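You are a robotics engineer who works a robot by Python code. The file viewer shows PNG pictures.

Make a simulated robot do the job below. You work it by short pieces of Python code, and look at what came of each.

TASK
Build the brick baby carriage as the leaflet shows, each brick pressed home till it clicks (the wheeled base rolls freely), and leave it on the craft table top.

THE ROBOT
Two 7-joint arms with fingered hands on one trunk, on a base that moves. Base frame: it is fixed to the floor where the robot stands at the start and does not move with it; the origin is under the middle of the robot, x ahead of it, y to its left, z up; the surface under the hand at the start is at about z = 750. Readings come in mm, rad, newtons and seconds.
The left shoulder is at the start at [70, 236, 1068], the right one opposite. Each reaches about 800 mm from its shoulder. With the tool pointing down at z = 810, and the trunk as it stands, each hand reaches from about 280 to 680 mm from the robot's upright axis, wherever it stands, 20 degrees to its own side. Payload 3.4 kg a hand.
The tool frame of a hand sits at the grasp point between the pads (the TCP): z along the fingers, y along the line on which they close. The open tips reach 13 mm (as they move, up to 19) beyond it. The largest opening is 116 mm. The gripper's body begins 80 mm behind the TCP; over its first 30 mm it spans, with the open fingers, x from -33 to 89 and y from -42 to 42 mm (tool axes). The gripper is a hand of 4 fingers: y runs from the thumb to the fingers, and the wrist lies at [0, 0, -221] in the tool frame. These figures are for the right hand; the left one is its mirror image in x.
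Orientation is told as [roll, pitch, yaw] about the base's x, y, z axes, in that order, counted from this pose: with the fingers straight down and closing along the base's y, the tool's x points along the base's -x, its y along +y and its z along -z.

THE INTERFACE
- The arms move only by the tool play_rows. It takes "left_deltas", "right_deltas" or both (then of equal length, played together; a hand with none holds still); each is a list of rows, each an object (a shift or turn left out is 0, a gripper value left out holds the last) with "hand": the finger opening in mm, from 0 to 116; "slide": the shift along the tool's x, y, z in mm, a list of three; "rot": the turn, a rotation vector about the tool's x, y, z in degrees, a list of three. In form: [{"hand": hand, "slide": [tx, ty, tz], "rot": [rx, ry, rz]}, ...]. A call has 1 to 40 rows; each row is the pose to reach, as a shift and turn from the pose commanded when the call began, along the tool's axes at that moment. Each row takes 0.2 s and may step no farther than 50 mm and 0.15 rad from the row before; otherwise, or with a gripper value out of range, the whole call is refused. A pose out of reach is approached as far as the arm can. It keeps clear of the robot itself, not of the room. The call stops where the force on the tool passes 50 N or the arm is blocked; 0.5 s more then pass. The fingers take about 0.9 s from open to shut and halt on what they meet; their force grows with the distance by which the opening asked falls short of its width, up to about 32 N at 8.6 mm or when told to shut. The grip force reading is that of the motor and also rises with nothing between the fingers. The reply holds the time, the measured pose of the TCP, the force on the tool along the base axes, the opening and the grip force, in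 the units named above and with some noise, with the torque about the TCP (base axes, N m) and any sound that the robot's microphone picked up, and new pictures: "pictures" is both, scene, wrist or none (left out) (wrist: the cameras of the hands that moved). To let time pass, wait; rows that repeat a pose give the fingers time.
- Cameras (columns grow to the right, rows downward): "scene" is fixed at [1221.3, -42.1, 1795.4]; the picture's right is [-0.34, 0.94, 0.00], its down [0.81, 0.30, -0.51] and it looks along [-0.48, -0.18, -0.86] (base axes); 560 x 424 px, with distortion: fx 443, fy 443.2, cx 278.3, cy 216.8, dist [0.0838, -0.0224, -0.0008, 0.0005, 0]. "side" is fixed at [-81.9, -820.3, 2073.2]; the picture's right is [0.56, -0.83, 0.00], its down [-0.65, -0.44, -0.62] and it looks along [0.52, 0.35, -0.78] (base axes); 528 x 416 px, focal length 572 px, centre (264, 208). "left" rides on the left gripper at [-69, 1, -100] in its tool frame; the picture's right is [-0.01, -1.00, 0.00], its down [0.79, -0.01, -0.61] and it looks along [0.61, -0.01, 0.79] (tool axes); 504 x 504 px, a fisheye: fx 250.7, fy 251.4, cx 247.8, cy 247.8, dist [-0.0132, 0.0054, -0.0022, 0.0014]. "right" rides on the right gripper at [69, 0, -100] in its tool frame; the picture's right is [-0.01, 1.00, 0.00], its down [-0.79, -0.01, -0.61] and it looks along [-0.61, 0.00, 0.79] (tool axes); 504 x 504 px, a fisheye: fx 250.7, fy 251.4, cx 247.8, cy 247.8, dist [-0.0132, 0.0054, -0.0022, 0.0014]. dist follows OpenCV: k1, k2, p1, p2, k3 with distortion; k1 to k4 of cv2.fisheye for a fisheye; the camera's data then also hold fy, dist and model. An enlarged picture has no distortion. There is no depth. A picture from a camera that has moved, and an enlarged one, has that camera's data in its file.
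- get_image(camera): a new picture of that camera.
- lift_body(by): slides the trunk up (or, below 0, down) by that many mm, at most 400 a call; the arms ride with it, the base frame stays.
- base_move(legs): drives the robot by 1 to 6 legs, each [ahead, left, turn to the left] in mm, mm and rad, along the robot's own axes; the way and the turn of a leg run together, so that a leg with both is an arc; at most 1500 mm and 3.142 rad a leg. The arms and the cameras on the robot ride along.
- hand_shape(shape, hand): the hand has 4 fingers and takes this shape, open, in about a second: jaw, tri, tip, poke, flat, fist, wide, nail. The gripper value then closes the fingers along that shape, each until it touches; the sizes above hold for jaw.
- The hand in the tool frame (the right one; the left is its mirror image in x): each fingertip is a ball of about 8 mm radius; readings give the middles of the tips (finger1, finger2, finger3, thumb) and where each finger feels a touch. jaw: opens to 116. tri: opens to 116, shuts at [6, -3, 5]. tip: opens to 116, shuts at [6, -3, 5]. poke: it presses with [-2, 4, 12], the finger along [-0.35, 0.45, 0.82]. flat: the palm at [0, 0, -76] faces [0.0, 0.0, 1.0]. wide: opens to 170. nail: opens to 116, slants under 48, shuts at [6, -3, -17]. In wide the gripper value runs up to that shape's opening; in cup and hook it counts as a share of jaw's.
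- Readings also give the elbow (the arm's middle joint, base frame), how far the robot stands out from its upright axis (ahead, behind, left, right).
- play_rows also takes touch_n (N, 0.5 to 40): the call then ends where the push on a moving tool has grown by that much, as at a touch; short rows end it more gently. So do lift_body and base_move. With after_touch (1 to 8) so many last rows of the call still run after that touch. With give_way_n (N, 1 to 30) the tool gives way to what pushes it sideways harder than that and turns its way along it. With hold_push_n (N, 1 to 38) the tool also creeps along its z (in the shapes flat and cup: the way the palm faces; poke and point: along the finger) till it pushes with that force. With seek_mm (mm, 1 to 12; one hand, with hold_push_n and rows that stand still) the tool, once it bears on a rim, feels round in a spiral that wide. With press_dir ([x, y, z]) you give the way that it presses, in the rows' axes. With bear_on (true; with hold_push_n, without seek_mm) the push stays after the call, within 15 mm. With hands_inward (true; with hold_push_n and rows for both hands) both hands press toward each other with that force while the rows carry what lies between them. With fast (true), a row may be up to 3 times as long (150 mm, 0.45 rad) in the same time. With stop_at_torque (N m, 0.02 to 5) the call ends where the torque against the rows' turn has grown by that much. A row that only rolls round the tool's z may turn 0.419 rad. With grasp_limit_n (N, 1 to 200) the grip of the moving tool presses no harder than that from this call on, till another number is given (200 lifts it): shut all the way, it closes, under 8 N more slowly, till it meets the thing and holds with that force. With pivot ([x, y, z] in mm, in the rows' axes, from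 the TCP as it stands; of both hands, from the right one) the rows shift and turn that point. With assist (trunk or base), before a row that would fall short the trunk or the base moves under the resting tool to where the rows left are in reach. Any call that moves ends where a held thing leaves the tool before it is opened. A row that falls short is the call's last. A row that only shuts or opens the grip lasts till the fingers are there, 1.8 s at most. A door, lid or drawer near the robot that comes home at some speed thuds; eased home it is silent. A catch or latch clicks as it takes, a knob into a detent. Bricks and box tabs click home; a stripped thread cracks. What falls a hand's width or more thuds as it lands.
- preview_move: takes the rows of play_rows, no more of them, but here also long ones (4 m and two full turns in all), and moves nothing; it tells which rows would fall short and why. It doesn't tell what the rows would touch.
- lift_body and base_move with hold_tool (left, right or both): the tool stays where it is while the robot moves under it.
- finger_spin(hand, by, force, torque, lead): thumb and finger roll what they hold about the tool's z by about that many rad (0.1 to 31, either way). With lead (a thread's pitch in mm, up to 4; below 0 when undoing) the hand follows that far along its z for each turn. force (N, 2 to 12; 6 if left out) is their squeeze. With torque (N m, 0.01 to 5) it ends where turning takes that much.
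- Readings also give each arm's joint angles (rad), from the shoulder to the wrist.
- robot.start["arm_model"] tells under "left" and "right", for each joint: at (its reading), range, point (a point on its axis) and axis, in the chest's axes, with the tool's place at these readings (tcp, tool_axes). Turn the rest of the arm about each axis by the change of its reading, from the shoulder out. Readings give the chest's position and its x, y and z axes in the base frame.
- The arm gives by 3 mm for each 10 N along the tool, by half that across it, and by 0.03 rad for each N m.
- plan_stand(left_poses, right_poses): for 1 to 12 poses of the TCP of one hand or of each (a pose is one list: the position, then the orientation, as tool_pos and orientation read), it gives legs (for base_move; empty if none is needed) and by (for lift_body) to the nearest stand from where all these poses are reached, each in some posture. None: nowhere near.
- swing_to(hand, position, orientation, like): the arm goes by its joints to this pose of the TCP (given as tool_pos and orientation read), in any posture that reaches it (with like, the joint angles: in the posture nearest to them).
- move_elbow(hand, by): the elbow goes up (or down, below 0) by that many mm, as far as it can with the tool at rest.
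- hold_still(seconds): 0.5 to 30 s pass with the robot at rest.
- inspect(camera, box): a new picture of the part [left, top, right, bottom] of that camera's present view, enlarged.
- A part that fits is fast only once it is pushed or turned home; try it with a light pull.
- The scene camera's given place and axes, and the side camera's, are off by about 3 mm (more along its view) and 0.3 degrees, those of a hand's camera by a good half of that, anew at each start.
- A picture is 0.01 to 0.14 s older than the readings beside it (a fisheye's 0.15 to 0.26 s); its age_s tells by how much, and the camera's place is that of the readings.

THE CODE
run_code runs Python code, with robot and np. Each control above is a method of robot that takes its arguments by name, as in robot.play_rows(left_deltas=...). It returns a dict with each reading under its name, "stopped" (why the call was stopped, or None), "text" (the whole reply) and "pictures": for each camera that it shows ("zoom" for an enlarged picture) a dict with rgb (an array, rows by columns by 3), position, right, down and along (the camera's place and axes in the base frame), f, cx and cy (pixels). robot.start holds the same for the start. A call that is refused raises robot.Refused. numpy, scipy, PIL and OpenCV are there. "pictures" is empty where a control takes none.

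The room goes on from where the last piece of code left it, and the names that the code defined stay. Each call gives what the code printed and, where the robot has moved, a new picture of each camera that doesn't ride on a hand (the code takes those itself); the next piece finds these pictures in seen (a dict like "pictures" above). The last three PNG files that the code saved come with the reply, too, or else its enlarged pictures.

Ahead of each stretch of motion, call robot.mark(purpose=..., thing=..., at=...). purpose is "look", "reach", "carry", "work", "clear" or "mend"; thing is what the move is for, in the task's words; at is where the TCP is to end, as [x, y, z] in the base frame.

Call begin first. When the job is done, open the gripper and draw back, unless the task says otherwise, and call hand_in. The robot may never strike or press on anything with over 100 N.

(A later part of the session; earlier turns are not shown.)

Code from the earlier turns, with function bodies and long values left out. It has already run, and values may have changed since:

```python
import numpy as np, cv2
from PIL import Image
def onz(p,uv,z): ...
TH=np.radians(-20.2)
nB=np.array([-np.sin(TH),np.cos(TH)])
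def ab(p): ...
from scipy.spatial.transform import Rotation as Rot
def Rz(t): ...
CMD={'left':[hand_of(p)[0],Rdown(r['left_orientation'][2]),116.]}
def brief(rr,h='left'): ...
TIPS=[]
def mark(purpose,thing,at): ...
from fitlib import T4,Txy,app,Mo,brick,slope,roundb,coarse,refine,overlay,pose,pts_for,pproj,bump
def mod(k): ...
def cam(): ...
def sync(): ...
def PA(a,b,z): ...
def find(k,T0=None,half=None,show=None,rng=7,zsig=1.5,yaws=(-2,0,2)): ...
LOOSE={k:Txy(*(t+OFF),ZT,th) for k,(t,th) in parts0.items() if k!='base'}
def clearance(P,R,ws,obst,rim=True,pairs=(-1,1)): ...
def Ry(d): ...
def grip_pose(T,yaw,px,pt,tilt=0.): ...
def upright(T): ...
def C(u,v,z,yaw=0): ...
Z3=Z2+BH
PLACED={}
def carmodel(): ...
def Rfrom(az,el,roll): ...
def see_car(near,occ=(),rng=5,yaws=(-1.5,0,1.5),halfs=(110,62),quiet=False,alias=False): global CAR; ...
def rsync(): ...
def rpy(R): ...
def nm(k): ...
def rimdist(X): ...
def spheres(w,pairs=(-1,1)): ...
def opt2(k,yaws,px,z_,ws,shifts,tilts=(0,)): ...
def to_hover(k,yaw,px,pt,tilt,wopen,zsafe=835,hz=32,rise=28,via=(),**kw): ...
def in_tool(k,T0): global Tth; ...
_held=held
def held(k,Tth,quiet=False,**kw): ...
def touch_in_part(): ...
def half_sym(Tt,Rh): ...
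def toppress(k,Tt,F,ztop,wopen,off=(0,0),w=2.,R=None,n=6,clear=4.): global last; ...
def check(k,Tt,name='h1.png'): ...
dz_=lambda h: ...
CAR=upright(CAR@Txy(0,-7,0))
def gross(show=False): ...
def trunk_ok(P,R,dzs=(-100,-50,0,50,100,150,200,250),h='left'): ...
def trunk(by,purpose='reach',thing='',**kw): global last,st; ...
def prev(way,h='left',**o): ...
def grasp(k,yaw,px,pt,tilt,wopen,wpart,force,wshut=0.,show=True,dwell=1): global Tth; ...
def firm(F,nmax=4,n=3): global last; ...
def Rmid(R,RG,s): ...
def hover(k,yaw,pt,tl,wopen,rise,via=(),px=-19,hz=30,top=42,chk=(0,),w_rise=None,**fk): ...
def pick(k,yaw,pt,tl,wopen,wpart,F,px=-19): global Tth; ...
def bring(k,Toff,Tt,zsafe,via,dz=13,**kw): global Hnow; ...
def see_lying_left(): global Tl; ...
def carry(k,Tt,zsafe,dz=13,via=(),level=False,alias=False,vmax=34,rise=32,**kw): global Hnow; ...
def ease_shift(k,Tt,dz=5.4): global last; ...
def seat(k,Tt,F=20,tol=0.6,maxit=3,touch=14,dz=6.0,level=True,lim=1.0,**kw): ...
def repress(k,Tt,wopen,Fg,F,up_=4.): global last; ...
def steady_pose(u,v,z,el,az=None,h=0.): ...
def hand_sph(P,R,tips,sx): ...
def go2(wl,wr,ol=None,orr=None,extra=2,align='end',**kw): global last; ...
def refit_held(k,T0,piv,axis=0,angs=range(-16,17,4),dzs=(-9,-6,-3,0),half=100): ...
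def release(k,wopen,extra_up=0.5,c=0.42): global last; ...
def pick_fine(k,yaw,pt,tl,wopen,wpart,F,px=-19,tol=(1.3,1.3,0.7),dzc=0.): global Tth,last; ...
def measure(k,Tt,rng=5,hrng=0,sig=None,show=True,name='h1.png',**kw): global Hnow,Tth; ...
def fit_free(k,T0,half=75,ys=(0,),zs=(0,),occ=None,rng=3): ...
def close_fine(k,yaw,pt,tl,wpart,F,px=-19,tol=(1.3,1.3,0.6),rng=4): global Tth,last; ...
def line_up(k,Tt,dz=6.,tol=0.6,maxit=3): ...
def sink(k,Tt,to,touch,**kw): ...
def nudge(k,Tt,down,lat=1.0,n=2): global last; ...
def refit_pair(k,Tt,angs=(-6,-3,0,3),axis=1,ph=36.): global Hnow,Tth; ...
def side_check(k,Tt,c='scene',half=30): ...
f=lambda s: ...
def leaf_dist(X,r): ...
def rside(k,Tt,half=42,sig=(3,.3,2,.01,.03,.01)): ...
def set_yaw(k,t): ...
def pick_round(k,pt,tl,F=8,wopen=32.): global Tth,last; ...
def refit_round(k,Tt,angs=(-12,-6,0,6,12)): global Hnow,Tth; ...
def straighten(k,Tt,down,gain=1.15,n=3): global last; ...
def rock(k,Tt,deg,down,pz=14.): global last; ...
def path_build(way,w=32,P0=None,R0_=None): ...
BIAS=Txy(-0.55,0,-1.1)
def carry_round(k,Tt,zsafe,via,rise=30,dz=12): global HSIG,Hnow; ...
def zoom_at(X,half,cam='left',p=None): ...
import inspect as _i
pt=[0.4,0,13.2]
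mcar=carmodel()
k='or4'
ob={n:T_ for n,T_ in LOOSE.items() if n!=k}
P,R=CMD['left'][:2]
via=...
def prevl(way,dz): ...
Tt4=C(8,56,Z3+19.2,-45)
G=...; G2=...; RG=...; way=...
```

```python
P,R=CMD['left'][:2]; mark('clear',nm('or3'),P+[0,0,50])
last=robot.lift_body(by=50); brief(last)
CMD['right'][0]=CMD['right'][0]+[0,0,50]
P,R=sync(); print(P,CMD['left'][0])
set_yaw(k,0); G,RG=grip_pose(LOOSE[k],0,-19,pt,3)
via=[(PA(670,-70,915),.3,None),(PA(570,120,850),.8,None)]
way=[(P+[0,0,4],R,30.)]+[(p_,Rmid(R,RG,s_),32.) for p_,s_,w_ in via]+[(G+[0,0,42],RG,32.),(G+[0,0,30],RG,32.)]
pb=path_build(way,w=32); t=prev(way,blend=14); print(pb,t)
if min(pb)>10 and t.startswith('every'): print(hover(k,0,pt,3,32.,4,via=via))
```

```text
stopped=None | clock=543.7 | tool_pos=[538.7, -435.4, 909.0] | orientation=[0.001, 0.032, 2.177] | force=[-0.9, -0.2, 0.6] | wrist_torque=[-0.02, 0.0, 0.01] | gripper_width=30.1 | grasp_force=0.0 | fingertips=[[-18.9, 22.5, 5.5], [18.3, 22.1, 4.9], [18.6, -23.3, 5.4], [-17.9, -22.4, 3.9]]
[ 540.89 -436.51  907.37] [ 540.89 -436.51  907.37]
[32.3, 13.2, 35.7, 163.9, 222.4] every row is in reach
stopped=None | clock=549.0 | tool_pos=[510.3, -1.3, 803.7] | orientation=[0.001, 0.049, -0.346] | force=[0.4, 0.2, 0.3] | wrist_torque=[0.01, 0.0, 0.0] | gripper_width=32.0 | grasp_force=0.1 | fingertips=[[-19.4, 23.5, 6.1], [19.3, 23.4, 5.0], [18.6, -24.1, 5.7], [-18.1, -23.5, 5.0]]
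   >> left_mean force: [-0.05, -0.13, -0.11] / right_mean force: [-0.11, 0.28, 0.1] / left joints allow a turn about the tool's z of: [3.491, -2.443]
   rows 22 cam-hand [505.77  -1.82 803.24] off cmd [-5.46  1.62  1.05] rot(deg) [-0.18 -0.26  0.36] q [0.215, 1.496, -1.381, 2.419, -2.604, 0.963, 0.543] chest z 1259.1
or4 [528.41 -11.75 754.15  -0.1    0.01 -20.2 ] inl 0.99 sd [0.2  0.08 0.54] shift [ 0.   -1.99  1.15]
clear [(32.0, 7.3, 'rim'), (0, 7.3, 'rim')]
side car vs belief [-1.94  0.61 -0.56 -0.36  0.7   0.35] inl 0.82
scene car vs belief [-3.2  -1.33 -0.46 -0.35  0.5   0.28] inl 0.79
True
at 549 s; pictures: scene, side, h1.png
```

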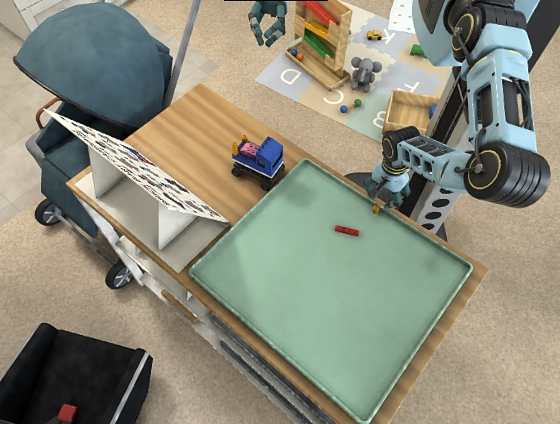

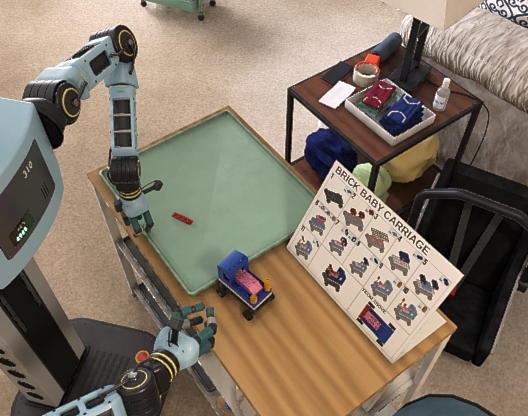

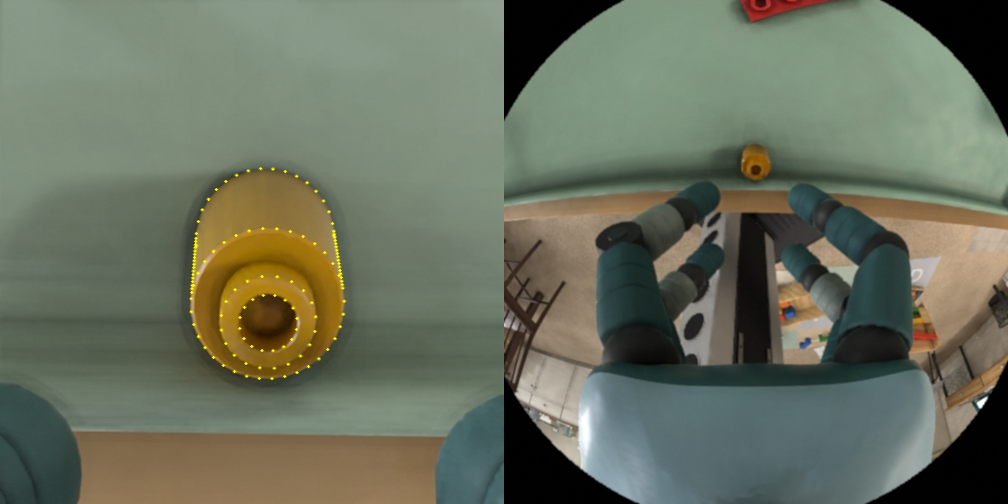

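```python
print(CMD['left'][0]); P,R=sync(); print(P)
T,z=find(k,LOOSE[k]); LOOSE[k]=upright(T)
ok=pick_round(k,pt,3); print(ok, last['left_force'])
```

```text
[505.77  -1.82 803.24]
[505.77  -1.82 803.24]
or4 [528.44 -11.77 754.28  -0.1    0.02 -20.2 ] inl 0.98 sd [0.19 0.08 0.52] shift [ 0.03 -0.02  0.13]
held change in part axes [ 0.38  0.76 -2.51 -0.03  0.01 -0.  ] inl 0.95
off [ 0.5   0.04 -0.79]
grip 8.3 7.9 [[-19.0, 13.2, 3.7], [19.1, 5.2, 4.7], [18.8, -5.4, 4.5], [-17.3, -14.3, 4.3]] 553.1
held change in part axes [-0.99 -1.25 -0.58  0.03 -1.24 -0.  ] inl 0.84
[ -18.92   -1.14   19.55 -179.89    4.39  179.91] [[1.3, 14.4, 15.8], [-36.8, 6.4, 17.7], [-36.5, -4.2, 17.9], [-0.5, -13.1, 15.4]] [[0.1, 8.7, 16.1], None, None, [0.5, -6.7, 15.7]]
True [0.0, -0.1, 1.0]
at 553 s; pictures: scene, side, h0.png
```

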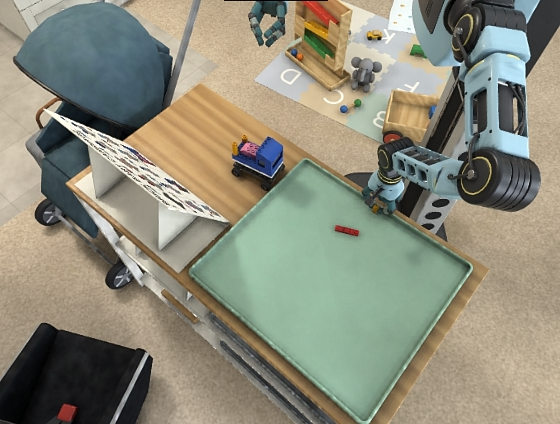

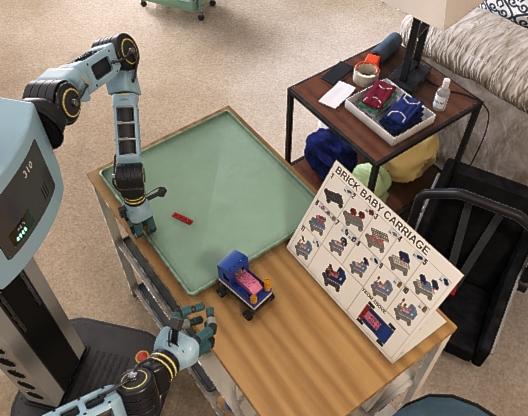

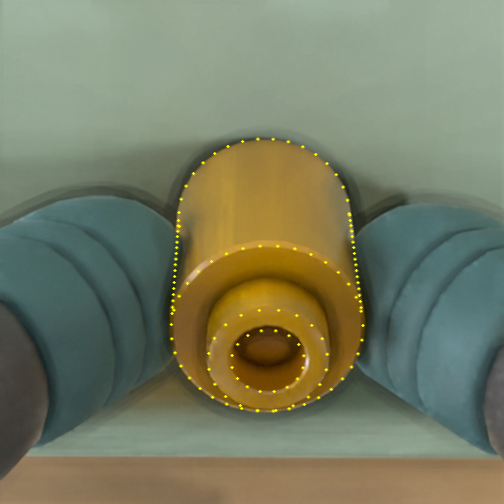

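```python
Tt=C(8,56,Z3+19.2,-45)@BIAS
E=carry_round(k,Tt,zsafe=880,via=[(PA(530,40,860),.35),(PA(535,-115,915),.7)])
if E is not None: E=refit_round(k,Tt)
```

```text
[226.4, 91.1, 22.4, 10.6, 15.4]
stopped=stopped in row 18 (left hand): the held thing left the tool; the commanded pose is now the measured one | clock=557.2 | tool_pos=[467.7, -420.7, 875.1] | orientation=[0.006, 0.065, 0.603] | force=[0.5, -0.9, 0.2] | wrist_torque=[-0.01, -0.01, 0.04] | gripper_width=0.0 | grasp_force=1.8 | fingertips=[[-19.2, 6.8, 4.0], [18.5, 5.5, 6.3], [18.6, -7.1, 6.1], [-17.7, -9.3, 4.9]]
   >> left_mean force: [0.17, -0.49, -0.84] / right_mean force: [0.08, -0.12, -0.11] / left joints allow a turn about the tool's z of: [4.014, -2.269] / stopped in row 18 (left hand): the held thing left the tool; the commanded pose is now the measured one
   rows 18 cam-hand [ 466.43 -422.84  873.81] off cmd [-0.56 -2.62 -1.  ] rot(deg) [ 0.32 -0.02 -0.1 ] q [0.96, 0.298, -1.098, 1.175, -2.162, 1.51, 0.983] chest z 1261.3
at 557 s; pictures: scene, side
```

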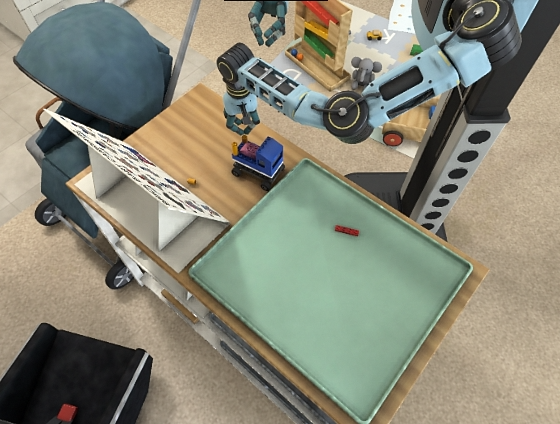

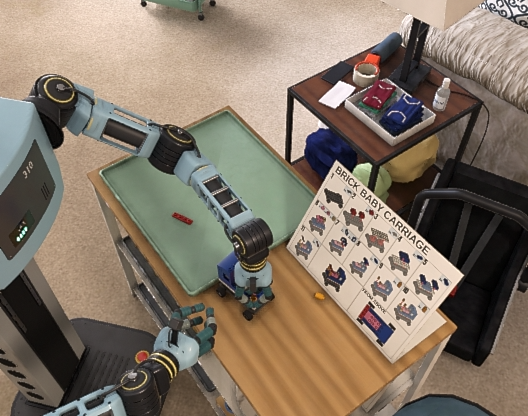

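```python
print(last['text'].split('\n')[-4:])
r1=robot.get_image(camera='side'); r2=robot.get_image(camera='scene'); print(r1['clock'] if 'clock' in r1 else r1.keys())
a=robot.inspect(camera='side',box=[270,250,370,350])['pictures']['zoom']; b=robot.inspect(camera='scene',box=[150,140,250,240])['pictures']['zoom']
c=cam()
h=min(a['rgb'].shape[0],b['rgb'].shape[0])
Image.fromarray(np.hstack([a['rgb'][:h],b['rgb'][:h],c['rgb'][:h]])).save('h1.png')
```

```text
['stands out: [596.0, 263.0, 368.0, 531.0]', 'chest position: [194.4, 53.6, 1261.3]', 'chest axes: [[0.3481, -0.9375, -0.003], [0.9375, 0.3481, 0.0007], [0.0003, -0.0031, 1.0]]', 'stopped in row 18 (left hand): the held thing left the tool; the commanded pose is now the measured one']
dict_keys(['stopped', 'text', 'taken', 'pictures'])
at 560 s; pictures: h1.png
```

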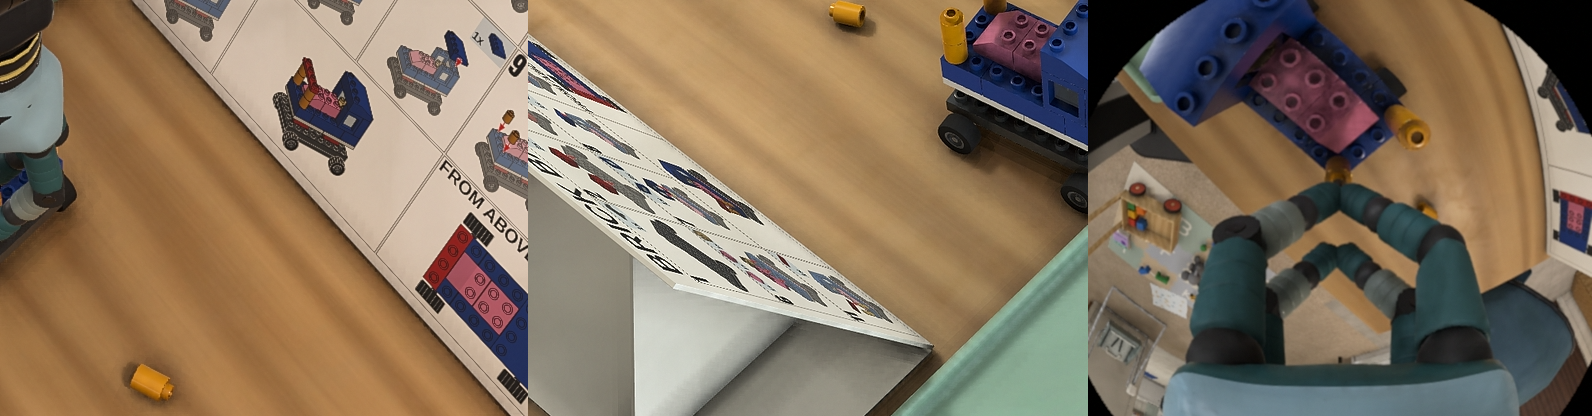

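```python
import cv2
def where():
    v=zoom_at(np.array([PA(570,-360,755.)]),75,cam='side'); im=v['rgb'].astype(float)
    m=((im[...,2]<0.22*im[...,0])&(im[...,0]>120)&(im[...,1]>0.5*im[...,0])).astype(np.uint8)
    n,lab,st,ce=cv2.connectedComponentsWithStats(m); out=[]
    for i in range(1,n):
        if st[i,4]<60: continue
        d=np.array(v['along'])+np.array(v['right'])*(ce[i,0]-v['cx'])/v['f']+np.array(v['down'])*(ce[i,1]-v['cy'])/v['f']
        X=np.array(v['position'])+d*(755.5-v['position'][2])/d[2]; q=ab(X)
        if q[1]<-275 and q[0]<790: out.append((st[i,4],q))
    return (max(out,key=lambda t:t[0])[1] if out else None),v
def block(q,dirv):
    global last
    a_=497.; b_=q[1]+(a_-q[0])*dirv[1]/min(dirv[0],-0.3)
    RG=Rfrom(0,50,180); G=PA(a_,b_,775.); P0,R0=CMD['right'][:2]
    robot.mark(purpose='mend',thing='orange round brick rolling toward the table edge',at=[float(x) for x in G])
    rows=[]
    for s,sz in ((.22,.2),(.48,.45),(.74,.7),(.95,.88),(1,.97),(1,1),(1,1)):
        Pq=P0+(G-P0)*np.array([s,s,sz]); rows.append(dict(slide=[float(x) for x in R0.T@(Pq-P0)],rot=[float(x) for x in s*np.degrees(Rot.from_matrix(R0.T@RG).as_rotvec())],hand=10.))
    last=robot.play_rows(right_deltas=rows,fast=True); CMD['right']=[G,RG,10.]; brief(last,'right')
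q0,v=where(); print('now',q0); t0=None; blocked=False
for it in range(14):
    if q0 is None: break
    rr=robot.hold_still(seconds=0.5); q1,v=where()
    if q1 is None: print('lost'); break
    dt=0.6 if t0 is None else rr['clock']-t0; t0=rr['clock']; vel=(q1-q0)/dt; sp=np.linalg.norm(vel); print(rr['clock'],q1,vel); q0=q1
    if sp<1.5: break
    if not blocked and vel[0]<0 and (sp>28 or (q1[0]<575 and sp>8)) and q1[0]>505:
        block(q1,vel/sp); blocked=True; q0,v=where(); t0=last['clock']; print('after block',q0)
Image.fromarray(v['rgb']).save('h1.png')
```

```text
now [ 627.25 -339.21]
560.1 [ 627.17 -339.31] [-0.14 -0.16]
at 560 s; pictures: scene, side, h1.png
```

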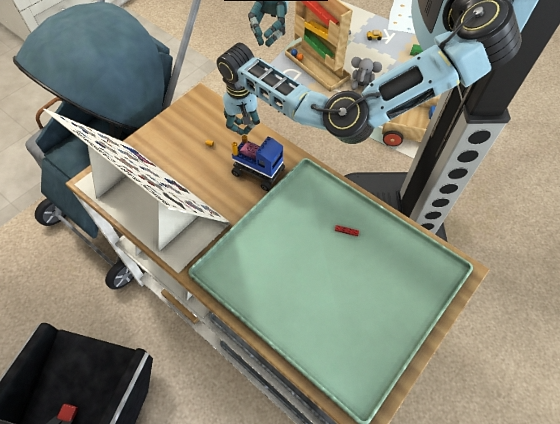

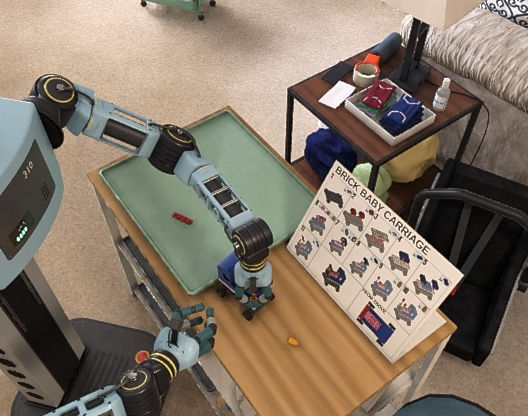

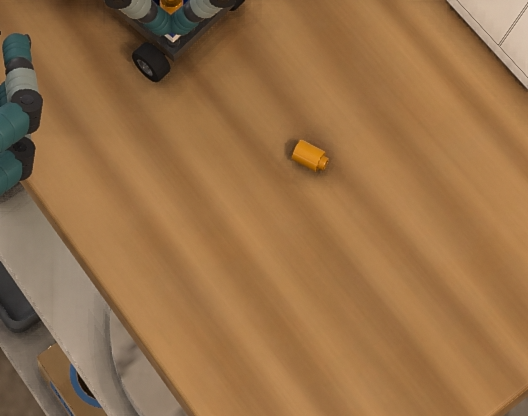

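```python
P,R=sync(); gross(show=True)
vs=see_car(app(CAR,[[0,0,70]]),rng=6)
Image.fromarray(overlay(vs[0],[(mcar,CAR)],s=1)).save('h1.png')
am=robot.start['arm_model']['left']
print({kk:(vv if kk!='joints' else None) for kk,vv in am.items()} if isinstance(am,dict) else am)
print(am if len(str(am))<2500 else '')
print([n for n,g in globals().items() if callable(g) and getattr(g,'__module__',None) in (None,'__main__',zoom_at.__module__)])
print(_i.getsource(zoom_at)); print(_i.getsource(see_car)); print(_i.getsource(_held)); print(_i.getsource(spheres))
```

```text
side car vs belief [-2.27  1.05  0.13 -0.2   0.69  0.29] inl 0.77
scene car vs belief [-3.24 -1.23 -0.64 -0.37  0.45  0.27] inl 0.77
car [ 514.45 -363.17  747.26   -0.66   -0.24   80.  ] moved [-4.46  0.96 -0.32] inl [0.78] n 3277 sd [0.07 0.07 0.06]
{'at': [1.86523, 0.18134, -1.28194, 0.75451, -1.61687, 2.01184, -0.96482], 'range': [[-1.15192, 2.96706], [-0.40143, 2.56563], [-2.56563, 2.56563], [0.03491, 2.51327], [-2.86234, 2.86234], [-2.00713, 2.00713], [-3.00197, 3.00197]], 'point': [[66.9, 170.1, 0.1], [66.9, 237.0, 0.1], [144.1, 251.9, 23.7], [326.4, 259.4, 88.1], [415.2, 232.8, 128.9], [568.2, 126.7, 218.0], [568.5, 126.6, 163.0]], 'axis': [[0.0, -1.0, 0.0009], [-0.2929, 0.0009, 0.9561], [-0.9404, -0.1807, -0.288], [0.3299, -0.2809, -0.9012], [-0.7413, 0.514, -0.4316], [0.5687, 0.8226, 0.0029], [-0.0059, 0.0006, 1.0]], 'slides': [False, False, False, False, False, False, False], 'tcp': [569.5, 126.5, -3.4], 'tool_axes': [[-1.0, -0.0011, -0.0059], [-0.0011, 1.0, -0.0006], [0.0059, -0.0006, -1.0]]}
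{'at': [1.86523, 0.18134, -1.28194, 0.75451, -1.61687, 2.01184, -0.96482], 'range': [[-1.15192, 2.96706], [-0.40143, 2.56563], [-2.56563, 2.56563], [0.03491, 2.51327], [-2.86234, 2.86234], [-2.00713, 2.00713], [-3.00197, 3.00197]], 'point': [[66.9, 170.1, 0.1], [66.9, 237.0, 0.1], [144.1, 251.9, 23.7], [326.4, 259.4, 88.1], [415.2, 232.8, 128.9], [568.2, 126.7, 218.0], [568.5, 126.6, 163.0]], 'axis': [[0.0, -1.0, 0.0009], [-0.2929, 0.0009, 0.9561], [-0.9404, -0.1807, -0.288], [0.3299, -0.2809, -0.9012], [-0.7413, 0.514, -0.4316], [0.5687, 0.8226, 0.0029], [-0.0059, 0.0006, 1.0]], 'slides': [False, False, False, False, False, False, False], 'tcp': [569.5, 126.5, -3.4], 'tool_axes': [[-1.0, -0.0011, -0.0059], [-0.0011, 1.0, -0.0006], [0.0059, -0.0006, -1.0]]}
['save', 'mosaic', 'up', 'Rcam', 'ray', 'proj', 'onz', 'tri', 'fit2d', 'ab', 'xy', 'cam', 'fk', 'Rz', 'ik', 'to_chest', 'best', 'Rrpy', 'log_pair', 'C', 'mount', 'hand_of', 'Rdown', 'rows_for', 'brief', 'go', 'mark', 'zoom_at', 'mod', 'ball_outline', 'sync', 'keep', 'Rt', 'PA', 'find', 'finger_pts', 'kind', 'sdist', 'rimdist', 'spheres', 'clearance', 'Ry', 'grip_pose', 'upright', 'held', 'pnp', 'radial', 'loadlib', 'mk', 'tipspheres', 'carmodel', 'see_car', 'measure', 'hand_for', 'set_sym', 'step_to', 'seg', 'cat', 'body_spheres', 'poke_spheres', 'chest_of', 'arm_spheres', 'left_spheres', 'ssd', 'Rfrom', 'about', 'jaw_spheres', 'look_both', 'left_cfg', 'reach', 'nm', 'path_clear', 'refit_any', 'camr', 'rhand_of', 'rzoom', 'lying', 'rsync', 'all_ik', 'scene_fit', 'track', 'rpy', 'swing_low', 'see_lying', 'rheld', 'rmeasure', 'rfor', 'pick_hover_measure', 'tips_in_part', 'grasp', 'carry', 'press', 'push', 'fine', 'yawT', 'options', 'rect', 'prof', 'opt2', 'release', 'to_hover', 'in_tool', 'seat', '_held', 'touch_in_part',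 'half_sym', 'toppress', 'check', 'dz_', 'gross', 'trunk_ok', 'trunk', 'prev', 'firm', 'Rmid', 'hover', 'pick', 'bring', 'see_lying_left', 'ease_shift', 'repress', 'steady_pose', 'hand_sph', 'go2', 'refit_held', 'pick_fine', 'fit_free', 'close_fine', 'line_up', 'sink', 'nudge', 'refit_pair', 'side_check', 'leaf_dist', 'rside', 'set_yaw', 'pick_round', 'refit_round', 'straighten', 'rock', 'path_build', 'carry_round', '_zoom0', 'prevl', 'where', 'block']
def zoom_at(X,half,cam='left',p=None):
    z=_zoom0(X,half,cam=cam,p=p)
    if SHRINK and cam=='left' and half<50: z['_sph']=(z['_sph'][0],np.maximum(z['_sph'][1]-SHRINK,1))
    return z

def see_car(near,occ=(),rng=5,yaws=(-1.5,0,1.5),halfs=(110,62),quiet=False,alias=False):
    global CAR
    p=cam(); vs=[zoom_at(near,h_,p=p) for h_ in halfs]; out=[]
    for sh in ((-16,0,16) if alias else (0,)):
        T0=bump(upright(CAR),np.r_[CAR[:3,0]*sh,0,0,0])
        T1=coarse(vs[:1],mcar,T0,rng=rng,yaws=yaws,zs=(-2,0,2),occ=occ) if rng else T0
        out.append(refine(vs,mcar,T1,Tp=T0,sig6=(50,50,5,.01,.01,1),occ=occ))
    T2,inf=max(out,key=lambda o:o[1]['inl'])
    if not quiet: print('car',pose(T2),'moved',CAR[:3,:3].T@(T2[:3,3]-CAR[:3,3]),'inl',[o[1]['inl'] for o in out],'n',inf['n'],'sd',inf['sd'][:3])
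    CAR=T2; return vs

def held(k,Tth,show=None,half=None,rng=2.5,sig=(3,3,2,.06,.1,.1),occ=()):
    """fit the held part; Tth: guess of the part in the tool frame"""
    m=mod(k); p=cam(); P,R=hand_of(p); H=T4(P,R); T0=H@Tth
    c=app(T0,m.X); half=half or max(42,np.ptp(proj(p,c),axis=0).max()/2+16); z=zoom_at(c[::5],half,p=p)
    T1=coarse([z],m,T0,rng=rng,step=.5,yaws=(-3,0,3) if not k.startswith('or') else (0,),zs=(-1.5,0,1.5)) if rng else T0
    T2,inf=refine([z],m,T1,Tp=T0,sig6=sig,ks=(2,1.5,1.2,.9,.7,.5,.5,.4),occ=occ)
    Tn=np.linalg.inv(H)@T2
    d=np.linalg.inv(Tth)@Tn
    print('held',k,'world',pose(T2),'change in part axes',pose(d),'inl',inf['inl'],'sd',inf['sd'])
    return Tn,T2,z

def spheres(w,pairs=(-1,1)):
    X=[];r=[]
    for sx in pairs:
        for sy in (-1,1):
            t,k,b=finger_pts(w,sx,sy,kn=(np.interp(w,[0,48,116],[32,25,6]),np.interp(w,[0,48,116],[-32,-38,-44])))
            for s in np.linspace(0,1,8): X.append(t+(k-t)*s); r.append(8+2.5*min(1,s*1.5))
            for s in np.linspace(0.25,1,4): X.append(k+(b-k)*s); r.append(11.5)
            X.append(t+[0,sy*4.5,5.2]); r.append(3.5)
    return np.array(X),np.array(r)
at 560 s; pictures: g.png, h1.png
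```

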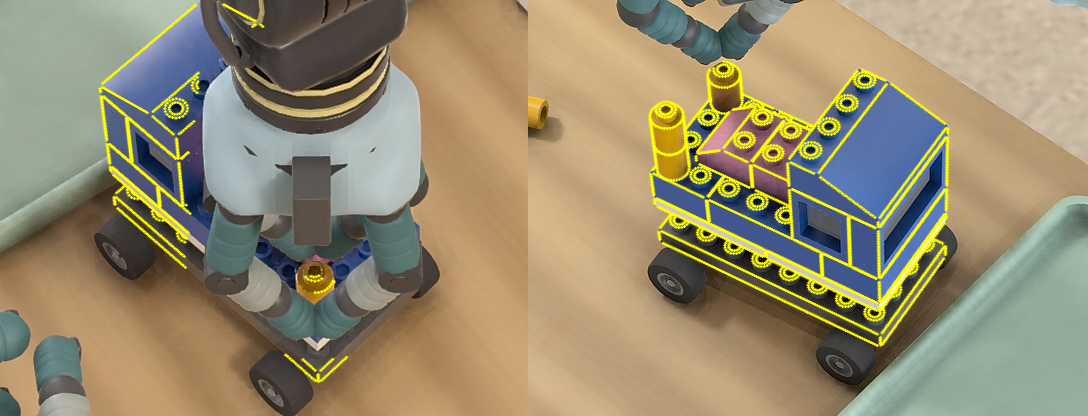

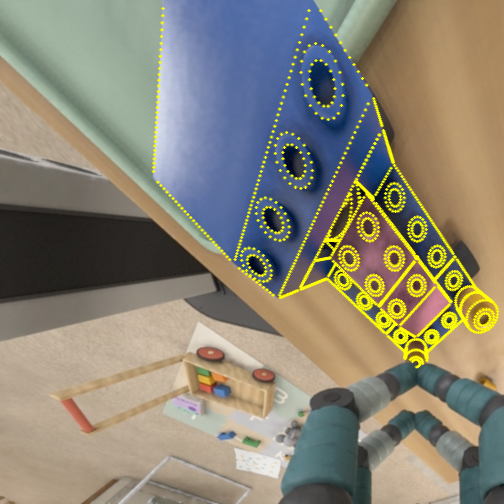

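```python
def Tly(ctr,eyaw):
    """lying round brick: ctr = middle of the body, eyaw = table yaw of the stud direction; part x points down"""
    y=TH+np.radians(eyaw); e=np.array([np.cos(y),np.sin(y),0]); x=np.array([0,0,-1.]); R_=np.c_[x,np.cross(e,x),e]
    return T4(np.array(ctr)-9.6*e,R_)
m=mod(k); print(np.ptp(m.X,axis=0),m.X.min(0),m.X.max(0))
outs=[]
for c_,h_ in (('side',12),('scene',12)):
    v=zoom_at(np.array([PA(627,-339,755.)]),h_,cam=c_); best_=None
    for ey in (-85,-75,-65,-55):
        for da in (-3,0,3):
            for db in (-4,0,4):
                T0=Tly(PA(627+da,-338+db,755.4),ey)
                try: T2,inf=refine([v],m,T0,Tp=T0,sig6=(50,50,.2,.003,.003,1))
                except Exception as e: continue
                if best_ is None or inf['inl']>best_[0]: best_=(inf['inl'],T2)
    T2=best_[1]; print(c_,best_[0],ab(app(T2,[0,0,9.6])),app(T2,[0,0,9.6])[2],np.degrees(np.arctan2(T2[1,2],T2[0,2])-TH),T2[2,2])
    outs.append(overlay(v,[(m,T2)],s=1)[:416])
Image.fromarray(np.hstack(outs)).save('h1.png')
```

```text
[15.54 15.54 23.55] [-7.77 -7.77  0.  ] [ 7.77  7.77 23.55]
side 0.68 [ 626.76 -338.5 ] 755.3888013289982 -65.27437869979596 -0.0005201378889709104
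scene 0.64 [ 628.91 -338.53] 755.3882309654588 -66.74715045187745 -0.0004813789823556953
at 560 s; pictures: h1.png
```

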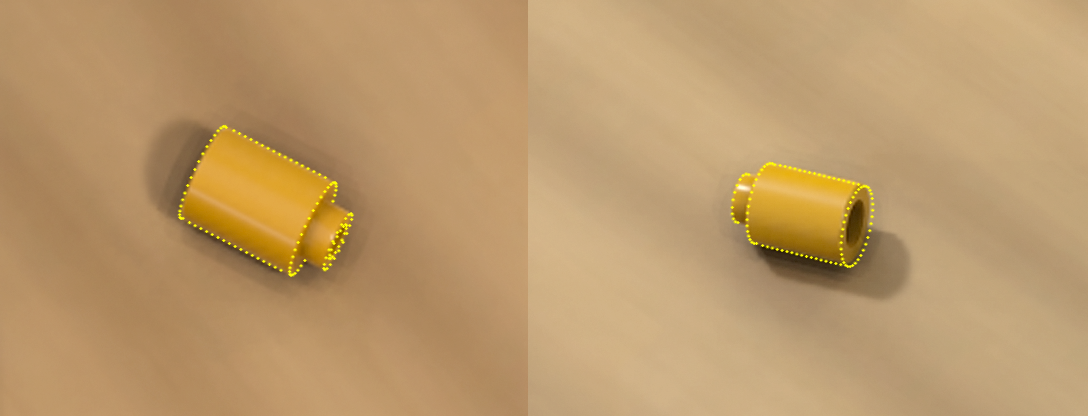

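```python
print({s:len([t for t in TIPS if t[0]==s]) for s in set(t[0] for t in TIPS)})
for t in TIPS:
    if t[0]!='jaw': print(t[0],t[1],t[2].tolist())
ctr=PA(627.8,-338.5,755.3); EY=-66.
def side_grip(T,th,zp=10.5,out=0.):
    """part T (x down when lying); lower pair px=+19 pinches; th = lean of the wrist toward the base end"""
    Rl=Rfrom(0,90,0)  # placeholder
    e=T[:3,2]; dn=T[:3,0]; zt=dn*np.cos(np.radians(th))+e*np.sin(np.radians(th)); xt=-(e*np.cos(np.radians(th))-dn*np.sin(np.radians(th))); R_=np.c_[xt,np.cross(zt,xt),zt]
    return app(T,[-out,0,zp])-R_@np.array([19,0,5.]),R_
Tl=Tly(ctr,EY); P,R=CMD['left'][:2]
for dz in (-110,-160,-200):
  for th in (4,8,12):
    G,RG=side_grip(Tl,th,out=1.2)
    Tp=CAR@C(8,56,Z3+19.2,0); az=TH+np.radians(-8); Tp=T4(Tp[:3,3],Rz(az)); G2,RG2=side_grip(Tp,th,out=1.2)
    way=[(P+[0,0,dz+30],R,30.),(G+[0,0,110],Rmid(R,RG,.7),30),(G+[0,0,35],RG,30),(G,RG,30),(G+[0,0,60],RG,30),(PA(560,-290,900),Rmid(RG,RG2,.6),30),(G2+[0,0,25],RG2,30),(G2,RG2,30)]
    print(dz,th,prevl(way[1:],dz))
print(RG,RG2,ab(G),ab(G2))
```

```text
{'tip': 17, 'jaw': 134}
tip 47.3 [[-18.2, 32.0, 5.1], [19.0, 31.6, 4.3], [19.0, -32.2, 5.1], [-17.8, -32.5, 4.7]]
tip 10.1 [[-18.9, 5.0, 2.2], [19.3, 7.3, 2.2], [19.0, -1.8, -1.0], [-19.4, -8.1, 2.0]]
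tip 56.0 [[-19.4, 36.0, 5.1], [19.2, 36.1, 5.0], [19.1, -36.8, 5.2], [-18.4, -35.9, 4.9]]
tip 55.8 [[-19.4, 36.0, 5.1], [19.2, 36.1, 5.0], [19.1, -36.8, 5.2], [-18.4, -35.9, 4.9]]
tip 56.1 [[-19.4, 36.0, 5.1], [18.7, 36.4, 4.1], [19.1, -36.8, 5.2], [-18.4, -35.9, 4.9]]
tip 56.4 [[-19.4, 36.0, 5.1], [19.5, 36.1, 4.9], [19.1, -36.8, 5.2], [-17.7, -35.7, 5.2]]
tip 56.0 [[-19.1, 35.9, 4.9], [18.8, 37.3, 6.0], [19.1, -36.8, 5.2], [-18.3, -35.8, 5.4]]
tip 56.0 [[-19.2, 39.3, 5.2], [19.2, 34.0, 6.0], [19.1, -36.8, 5.2], [-18.3, -35.8, 5.4]]
tip 115.4 [[-19.6, 65.8, 4.8], [18.8, 67.2, 4.6], [18.6, -65.3, 5.4], [-18.2, -66.2, 4.6]]
tip 55.8 [[-19.1, 36.3, 4.1], [19.0, 36.3, 3.9], [18.6, -36.3, 4.8], [-18.7, -36.4, 5.3]]
tip 15.5 [[-18.9, 23.0, 4.4], [18.7, 8.6, 5.1], [18.5, -10.4, 4.9], [-17.3, -18.3, 5.5]]
tip 11.4 [[-19.4, 20.0, 4.3], [18.6, -0.9, 2.3], [18.7, -7.3, 5.4], [-18.5, -15.3, 4.0]]
tip 11.5 [[-19.4, 20.0, 4.3], [18.6, -0.9, 2.3], [18.7, -7.3, 5.4], [-18.5, -15.3, 4.0]]
tip 11.5 [[-19.4, 20.0, 4.3], [18.6, -0.9, 2.3], [18.7, -7.3, 5.4], [-18.5, -15.3, 4.0]]
tip 11.5 [[-19.4, 20.0, 4.3], [18.6, -0.9, 2.3], [18.7, -7.3, 5.4], [-18.5, -15.3, 4.0]]
tip 12.1 [[-19.4, 20.0, 4.3], [18.6, -0.9, 2.3], [18.7, -7.3, 5.4], [-18.0, -14.6, 3.2]]
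tip 101.7 [[-18.3, 58.0, 5.0], [18.7, 57.4, 5.4], [19.5, -57.5, 4.6], [-18.2, -58.1, 5.0]]
-110 4 left hand would fall short: row 1, 2, 3, 4, 5 (row 1: the arm is stretched; short by 58.0 mm and 0.489 rad; another posture of the arm reaches the last pose; with assist the robot looks for a place from which the rows are in reach)
-110 8 left hand would fall short: row 1, 2, 3, 4, 6, 7 (row 1: the arm is stretched; short by 46.0 mm and 0.384 rad; the last pose is in reach with the trunk moved by -100.0 mm; with assist the robot looks for a place from which the rows are in reach)
-110 12 left hand would fall short: row 1, 2, 3, 4, 6, 7 (row 1: the arm is stretched; short by 29.0 mm and 0.244 rad; the last pose is in reach with the trunk moved by -100.0 mm; with assist the robot looks for a place from which the rows are in reach)
-160 4 left hand would fall short: row 1, 2, 3, 4, 5 (row 1: the arm is stretched; short by 62.0 mm and 0.436 rad; another posture of the arm reaches the last pose; with assist the robot looks for a place from which the rows are in reach)
-160 8 left hand would fall short: row 1, 2, 3, 4, 7 (row 1: the arm is stretched; short by 46.0 mm and 0.332 rad; the last pose is in reach with the trunk moved by -50.0 mm; with assist the robot looks for a place from which the rows are in reach)
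-160 12 left hand would fall short: row 1, 2, 3, 4, 6, 7 (row 1: the arm is stretched; short by 26.0 mm and 0.192 rad; the last pose is in reach with the trunk moved by -50.0 mm; with assist the robot looks for a place from which the rows are in reach)
-200 4 left hand would fall short: row 1, 2, 3, 4 (row 1: the arm is stretched; short by 69.0 mm and 0.419 rad; another posture of the arm reaches the last pose; with assist the robot looks for a place from which the rows are in reach)
-200 8 left hand would fall short: row 1, 2, 3, 4 (row 1: the arm is stretched; short by 49.0 mm and 0.279 rad; another posture of the arm reaches the last pose; with assist the robot looks for a place from which the rows are in reach)
-200 12 left hand would fall short: row 1, 2, 3, 6, 7 (row 1: the arm is stretched; short by 29.0 mm and 0.175 rad; another posture of the arm reaches the last pose; with assist the robot looks for a place from which the rows are in reach)
[[-0.06  1.    0.01]
 [ 0.98  0.07 -0.21]
 [-0.21  0.   -0.98]] [[ 0.18  0.47  0.86]
 [-0.1   0.88 -0.46]
 [-0.98  0.    0.21]] [ 635.3  -355.35] [ 583.54 -221.75]
at 560 s; pictures: scene, side
```

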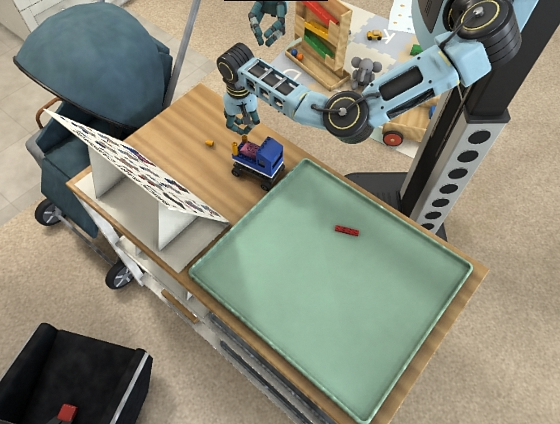

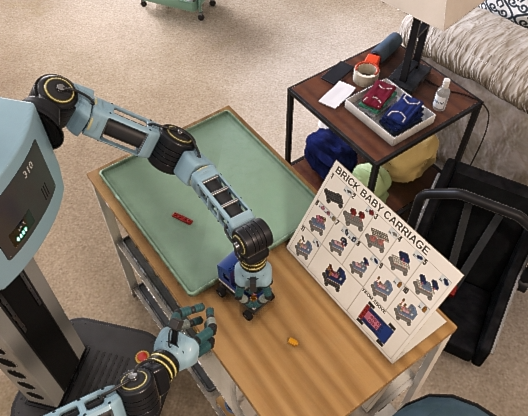

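```python
def prevs(way,sh):
    rows=[]; P0,R0_=CMD['left'][:2]
    for P_,R_,w_ in way:
        rows.append(dict(slide=[float(v) for v in R0_.T@(P_-sh-P0)],rot=[float(v) for v in np.degrees(Rot.from_matrix(R0_.T@R_).as_rotvec())]))
    return robot.preview_move(left_deltas=rows)['text'].split('\n')[0]
for db in (-150,-180):
  sh=np.r_[nB*db,0]
  for th,azp in ((3,-8),(3,-20)):
    G,RG=side_grip(Tl,th,out=1.2)
    Tp=CAR@C(8,56,Z3+19.2,0); Tp=T4(Tp[:3,3],Rz(TH+np.radians(azp))); G2,RG2=side_grip(Tp,th,out=1.2)
    way=[(G+[0,0,70],Rmid(R,RG,.7),30),(G+[0,0,35],RG,30),(G,RG,30),(G+[0,0,50],RG,30),(PA(585,-290,890),Rmid(RG,RG2,.6),30),(G2+[0,0,25],RG2,30),(G2,RG2,30)]
    print(db,th,azp,prevs(way,sh),path_build(way[3:],w=16,P0=G,R0_=RG),path_build(way[-1:],w=30,P0=G2,R0_=RG2))
a=robot.get_image(camera='side')['pictures']['side']; b=robot.get_image(camera='scene')['pictures']['scene']
Image.fromarray(a['rgb'][216:416,0:300]).resize((900,600),Image.LANCZOS).save('h1.png')
print(ab(onz(a,(186,330),0)) if True else '', [ab(onz(a,uv,60)) for uv in ((150,318),(186,345),(188,375),(175,400))])
```

```text
-150 3 -8 left hand would fall short: row 6, 7 (row 6: joint 3, 6 at its end (1 is at the shoulder); short by 26.0 mm and 0.314 rad; another posture of the arm reaches the last pose; with assist the robot looks for a place from which the rows are in reach) [88.5, 36.7, 11.7, 4.4] [2.5]
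-150 3 -20 left hand would fall short: row 6, 7 (row 6: joint 3, 5 at its end (1 is at the shoulder); short by 34.0 mm and 0.384 rad; another posture of the arm reaches the last pose; with assist the robot looks for a place from which the rows are in reach) [88.5, 35.3, 2.1, 2.1] [-2.9]
-180 3 -8 left hand would fall short: row 6, 7 (row 6: joint 3, 6 at its end (1 is at the shoulder); short by 33.0 mm and 0.401 rad; another posture of the arm reaches the last pose; with assist the robot looks for a place from which the rows are in reach) [88.5, 36.7, 11.7, 4.4] [2.5]
-180 3 -20 left hand would fall short: row 6, 7 (row 6: joint 3, 5 at its end (1 is at the shoulder); short by 58.0 mm and 0.646 rad; another posture of the arm reaches the last pose; with assist the robot looks for a place from which the rows are in reach) [88.5, 35.3, 2.1, 2.1] [-2.9]
Traceback (most recent call last):
  File "code250", line 15, in <module>
    print(ab(onz(a,(186,330),0)) if True else '', [ab(onz(a,uv,60)) for uv in ((150,318),(186,345),(188,375),(175,400))])
          ~~^^^^^^^^^^^^^^^^^^^^
  File "code7", line 31, in ab
    def ab(p): return np.array([np.dot(p[:2],nA),np.dot(p[:2],nB)])
                                ~~~~~~^^^^^^^^^^
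ValueError: shapes (1,3) and (2,) not aligned: 3 (dim 1) != 2 (dim 0)
at 560 s; pictures: scene, side, h1.png
```

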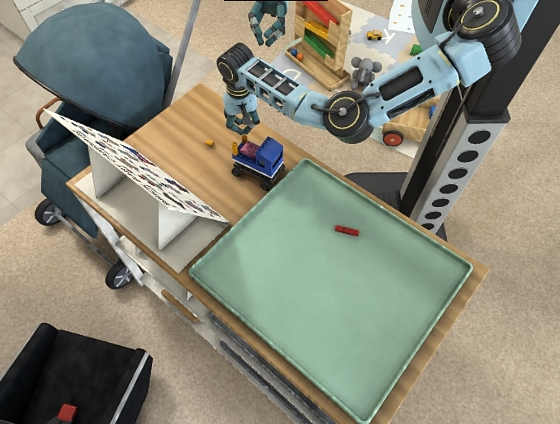

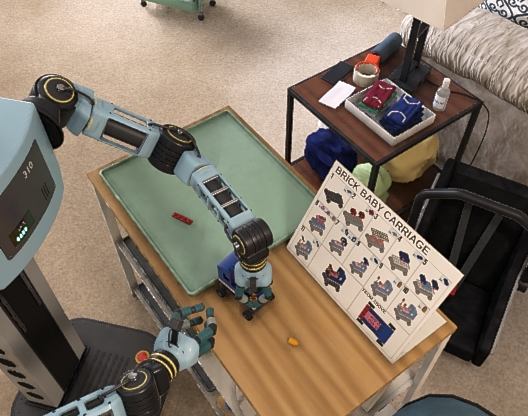

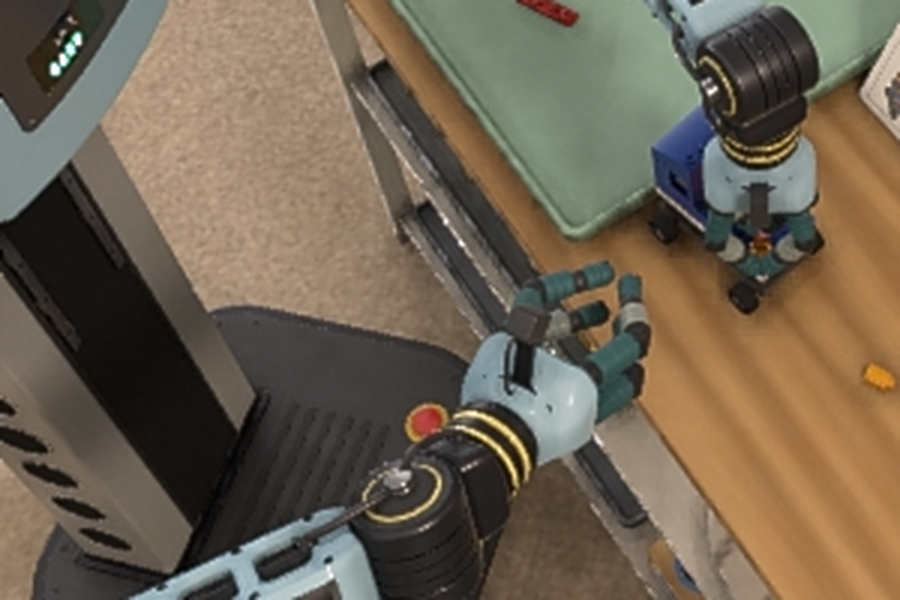

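```python
def short(t):
    import re
    if t.startswith('every'): return 'OK'
    m_=re.search(r'row ([\d, ]+) \(row \d+: ([^(;]*).*?short by ([\d.]+) mm and ([\d.]+)',t); return m_.groups() if m_ else t[:80]
for db in (-100,-150):
 for dz in (-100,-200,-300):
  sh=np.r_[nB*db,dz]
  G,RG=side_grip(Tl,3,out=1.2); w0=[(G+[0,0,70],Rmid(R,RG,.7),30),(G+[0,0,35],RG,30),(G,RG,30),(G+[0,0,50],RG,30)]
  o=[]
  for azp in (-8,10):
    Tp=CAR@C(8,56,Z3+19.2,0); Tp=T4(Tp[:3,3],Rz(TH+np.radians(azp))); G2,RG2=side_grip(Tp,3,out=1.2)
    o.append(short(prevs(w0+[(PA(585,-290,890),Rmid(RG,RG2,.6),30),(G2+[0,0,25],RG2,30),(G2,RG2,30)],sh)))
  for azp,pos in ((-30,(630,-345)),(-50,(640,-400))):
    Tp=T4(PA(*pos,749.5),Rz(TH+np.radians(azp))@Ry(15)); G2,RG2=side_grip(Tp,3,out=1.2)
    o.append(short(prevs(w0+[(G2+[0,0,25],RG2,30),(G2,RG2,30)],sh)))
  print(db,dz,o)
print(RG2[:,2])
```

```text
-100 -100 [('6, 7', 'joint 3, 6 at its end ', '13.0', '0.14'), ('6, 7', 'joint 3, 6 at its end ', '11.0', '0.122'), 'OK', ('5, 6', 'joint 3, 5 at its end ', '9.0', '0.367')]
-100 -200 ['OK', 'OK', 'OK', ('5, 6', 'joint 3, 5 at its end ', '4.0', '0.14')]
-100 -300 ['OK', 'OK', 'OK', 'OK']
-150 -100 [('6, 7', 'joint 3, 6 at its end ', '23.0', '0.262'), ('6, 7', 'joint 3, 6 at its end ', '15.0', '0.209'), ('6', 'joint 3, 5 at its end ', '25.0', '0.017'), ('5, 6', 'joint 3, 5 at its end ', '14.0', '0.506')]
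-150 -200 [('7', 'joint 3, 6 at its end ', '24.0', '0.0'), ('7', 'joint 3, 6 at its end ', '10.0', '0.0'), 'OK', ('5, 6', 'joint 3, 5 at its end ', '8.0', '0.262')]
-150 -300 ['OK', 'OK', 'OK', ('5, 6', 'joint 3, 5 at its end ', '2.0', '0.07')]
[ 0.33 -0.92 -0.21]
at 560 s; pictures: scene, side
```

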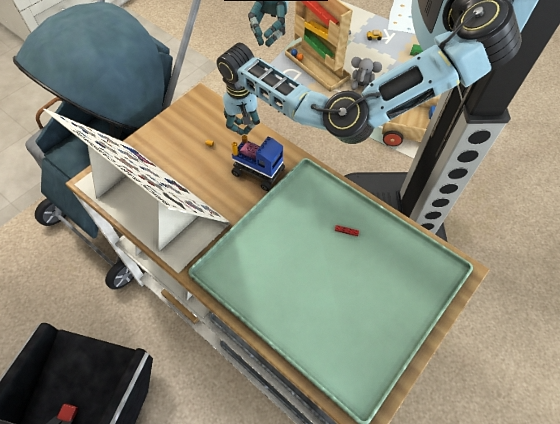

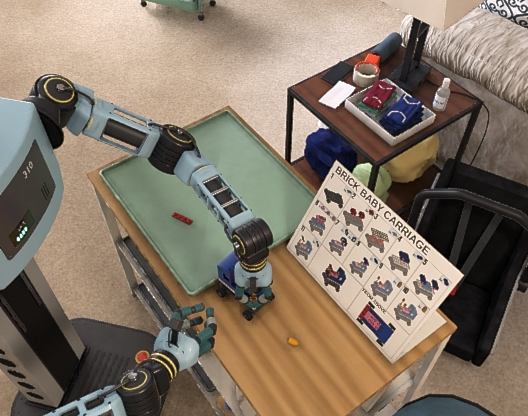

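```python
for db,dz in ((-110,-75),(-110,-130),(-130,-130),(-110,-180)):
  sh=np.r_[nB*db,dz]
  G,RG=side_grip(Tl,3,out=1.2); w0=[(G+[0,0,35],RG,30),(G,RG,30),(G+[0,0,30],RG,30)]
  print(db,dz,'pick',short(prevs(w0,sh)))
  for pos in ((615,-330),(650,-330)):
    o=[]
    for azp in (-40,-25,-10):
      for tilt in (13,):
        Tp=T4(PA(*pos,749.5),Rz(TH+np.radians(azp))@Ry(tilt)); G2,RG2=side_grip(Tp,3,out=1.2)
        G3,RG3=grip_pose(Txy(*PA(*pos,747.5),TH+np.radians(20)),0,-19,pt,3)
        o.append((azp,short(prevs(w0+[(G2+[0,0,25],RG2,30),(G2,RG2,30),(G2+[0,0,35],RG2,30),(G3+[0,0,35],RG3,30),(G3,RG3,30)],sh))))
    print('   ',pos,o)
```

```text
-110 -75 pick OK
    (615, -330) [(-40, ('4, 5, 6, 7', 'joint 3, 5 at its end ', '8.0', '0.384')), (-25, 'OK'), (-10, 'OK')]
    (650, -330) [(-40, ('4, 5, 6, 7', 'joint 3, 5 at its end ', '10.0', '0.419')), (-25, 'OK'), (-10, 'OK')]
-110 -130 pick OK
    (615, -330) [(-40, ('4, 5, 6', 'joint 3, 5 at its end ', '6.0', '0.244')), (-25, 'OK'), (-10, 'OK')]
    (650, -330) [(-40, ('4, 5, 6, 7', 'joint 3, 5 at its end ', '7.0', '0.332')), (-25, 'OK'), (-10, 'OK')]
-130 -130 pick OK
    (615, -330) [(-40, ('4, 5, 6', 'joint 3, 5 at its end ', '7.0', '0.297')), (-25, 'OK'), (-10, 'OK')]
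    (650, -330) [(-40, ('4, 5, 6, 7', 'joint 3, 5 at its end ', '9.0', '0.384')), (-25, 'OK'), (-10, 'OK')]
-110 -180 pick OK
    (615, -330) [(-40, ('4, 5, 6', 'joint 3, 5 at its end ', '3.0', '0.087')), (-25, 'OK'), (-10, 'OK')]
    (650, -330) [(-40, ('4, 5, 6', 'joint 3, 5 at its end ', '5.0', '0.209')), (-25, 'OK'), (-10, 'OK')]
at 560 s; pictures: scene, side
```

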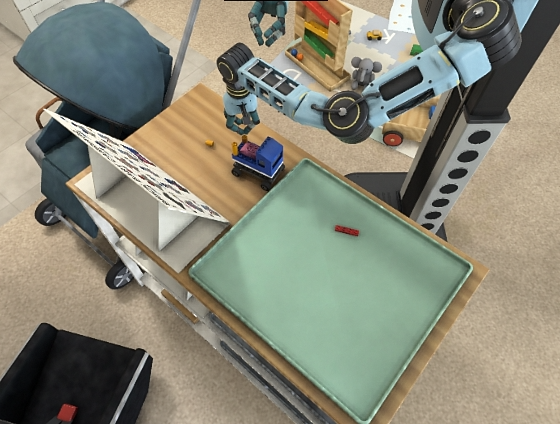

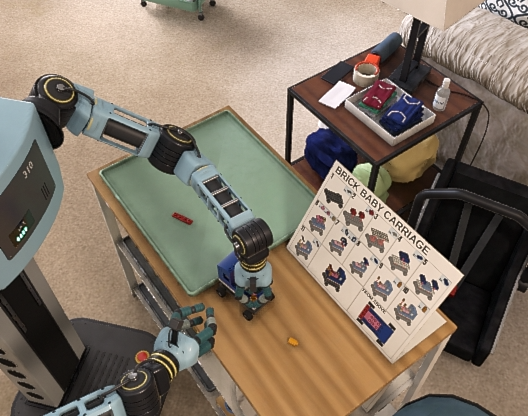

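```python
hd=last['robot x, y, heading'][2]; D=nB*(-112.)
leg=[float(D@[np.cos(hd),np.sin(hd)]),float(D@[-np.sin(hd),np.cos(hd)]),0.]; print(leg)
G,RG=side_grip(Tl,3,zp=11,out=1.2)
robot.mark(purpose='mend',thing='dropped orange round brick',at=[float(x) for x in G])
last=robot.base_move(legs=[leg]); brief(last); print(last['robot x, y, heading'],ab(last['left_tool_pos']))
if not last['stopped'] and ab(last['left_tool_pos'])[1]<-325:
    last=robot.lift_body(by=-70); brief(last)
P,R=sync(); rsync(); print(ab(P),P,CMD['right'][0])
gross()
```

```text
[85.05666669348882, -72.86537896005721, 0.0]
stopped=None | clock=562.2 | tool_pos=[431.2, -525.0, 875.7] | orientation=[0.006, 0.065, 0.603] | force=[0.7, -0.6, -0.2] | wrist_torque=[0.01, 0.03, -0.04] | gripper_width=0.0 | grasp_force=8.2 | fingertips=[[-19.0, 5.3, 4.0], [18.2, 6.1, 5.2], [19.1, -4.5, 5.0], [-18.4, -6.2, 3.3]]
[161.0, -50.1, -1.212] [ 585.96 -343.82]
stopped=None | clock=563.7 | tool_pos=[430.9, -525.1, 805.8] | orientation=[0.006, 0.065, 0.603] | force=[0.0, 0.0, -0.1] | wrist_torque=[0.01, 0.01, 0.07] | gripper_width=0.0 | grasp_force=7.8 | fingertips=[[-19.0, 5.3, 4.0], [18.2, 6.1, 5.2], [19.1, -4.5, 5.0], [-18.4, -6.2, 3.3]]
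[ 583.74 -346.41] [ 428.22 -526.66  804.8 ] [ 263.24 -521.23  966.52]
side car vs belief [ 2.51 -0.32 -0.06  0.32  0.37  0.13] inl 0.66
scene car vs belief [ 1.17 -2.13 -0.43  0.31  0.16  0.1 ] inl 0.76
at 564 s; pictures: scene, side, 2277_zoom.png, 2280_zoom.png
```

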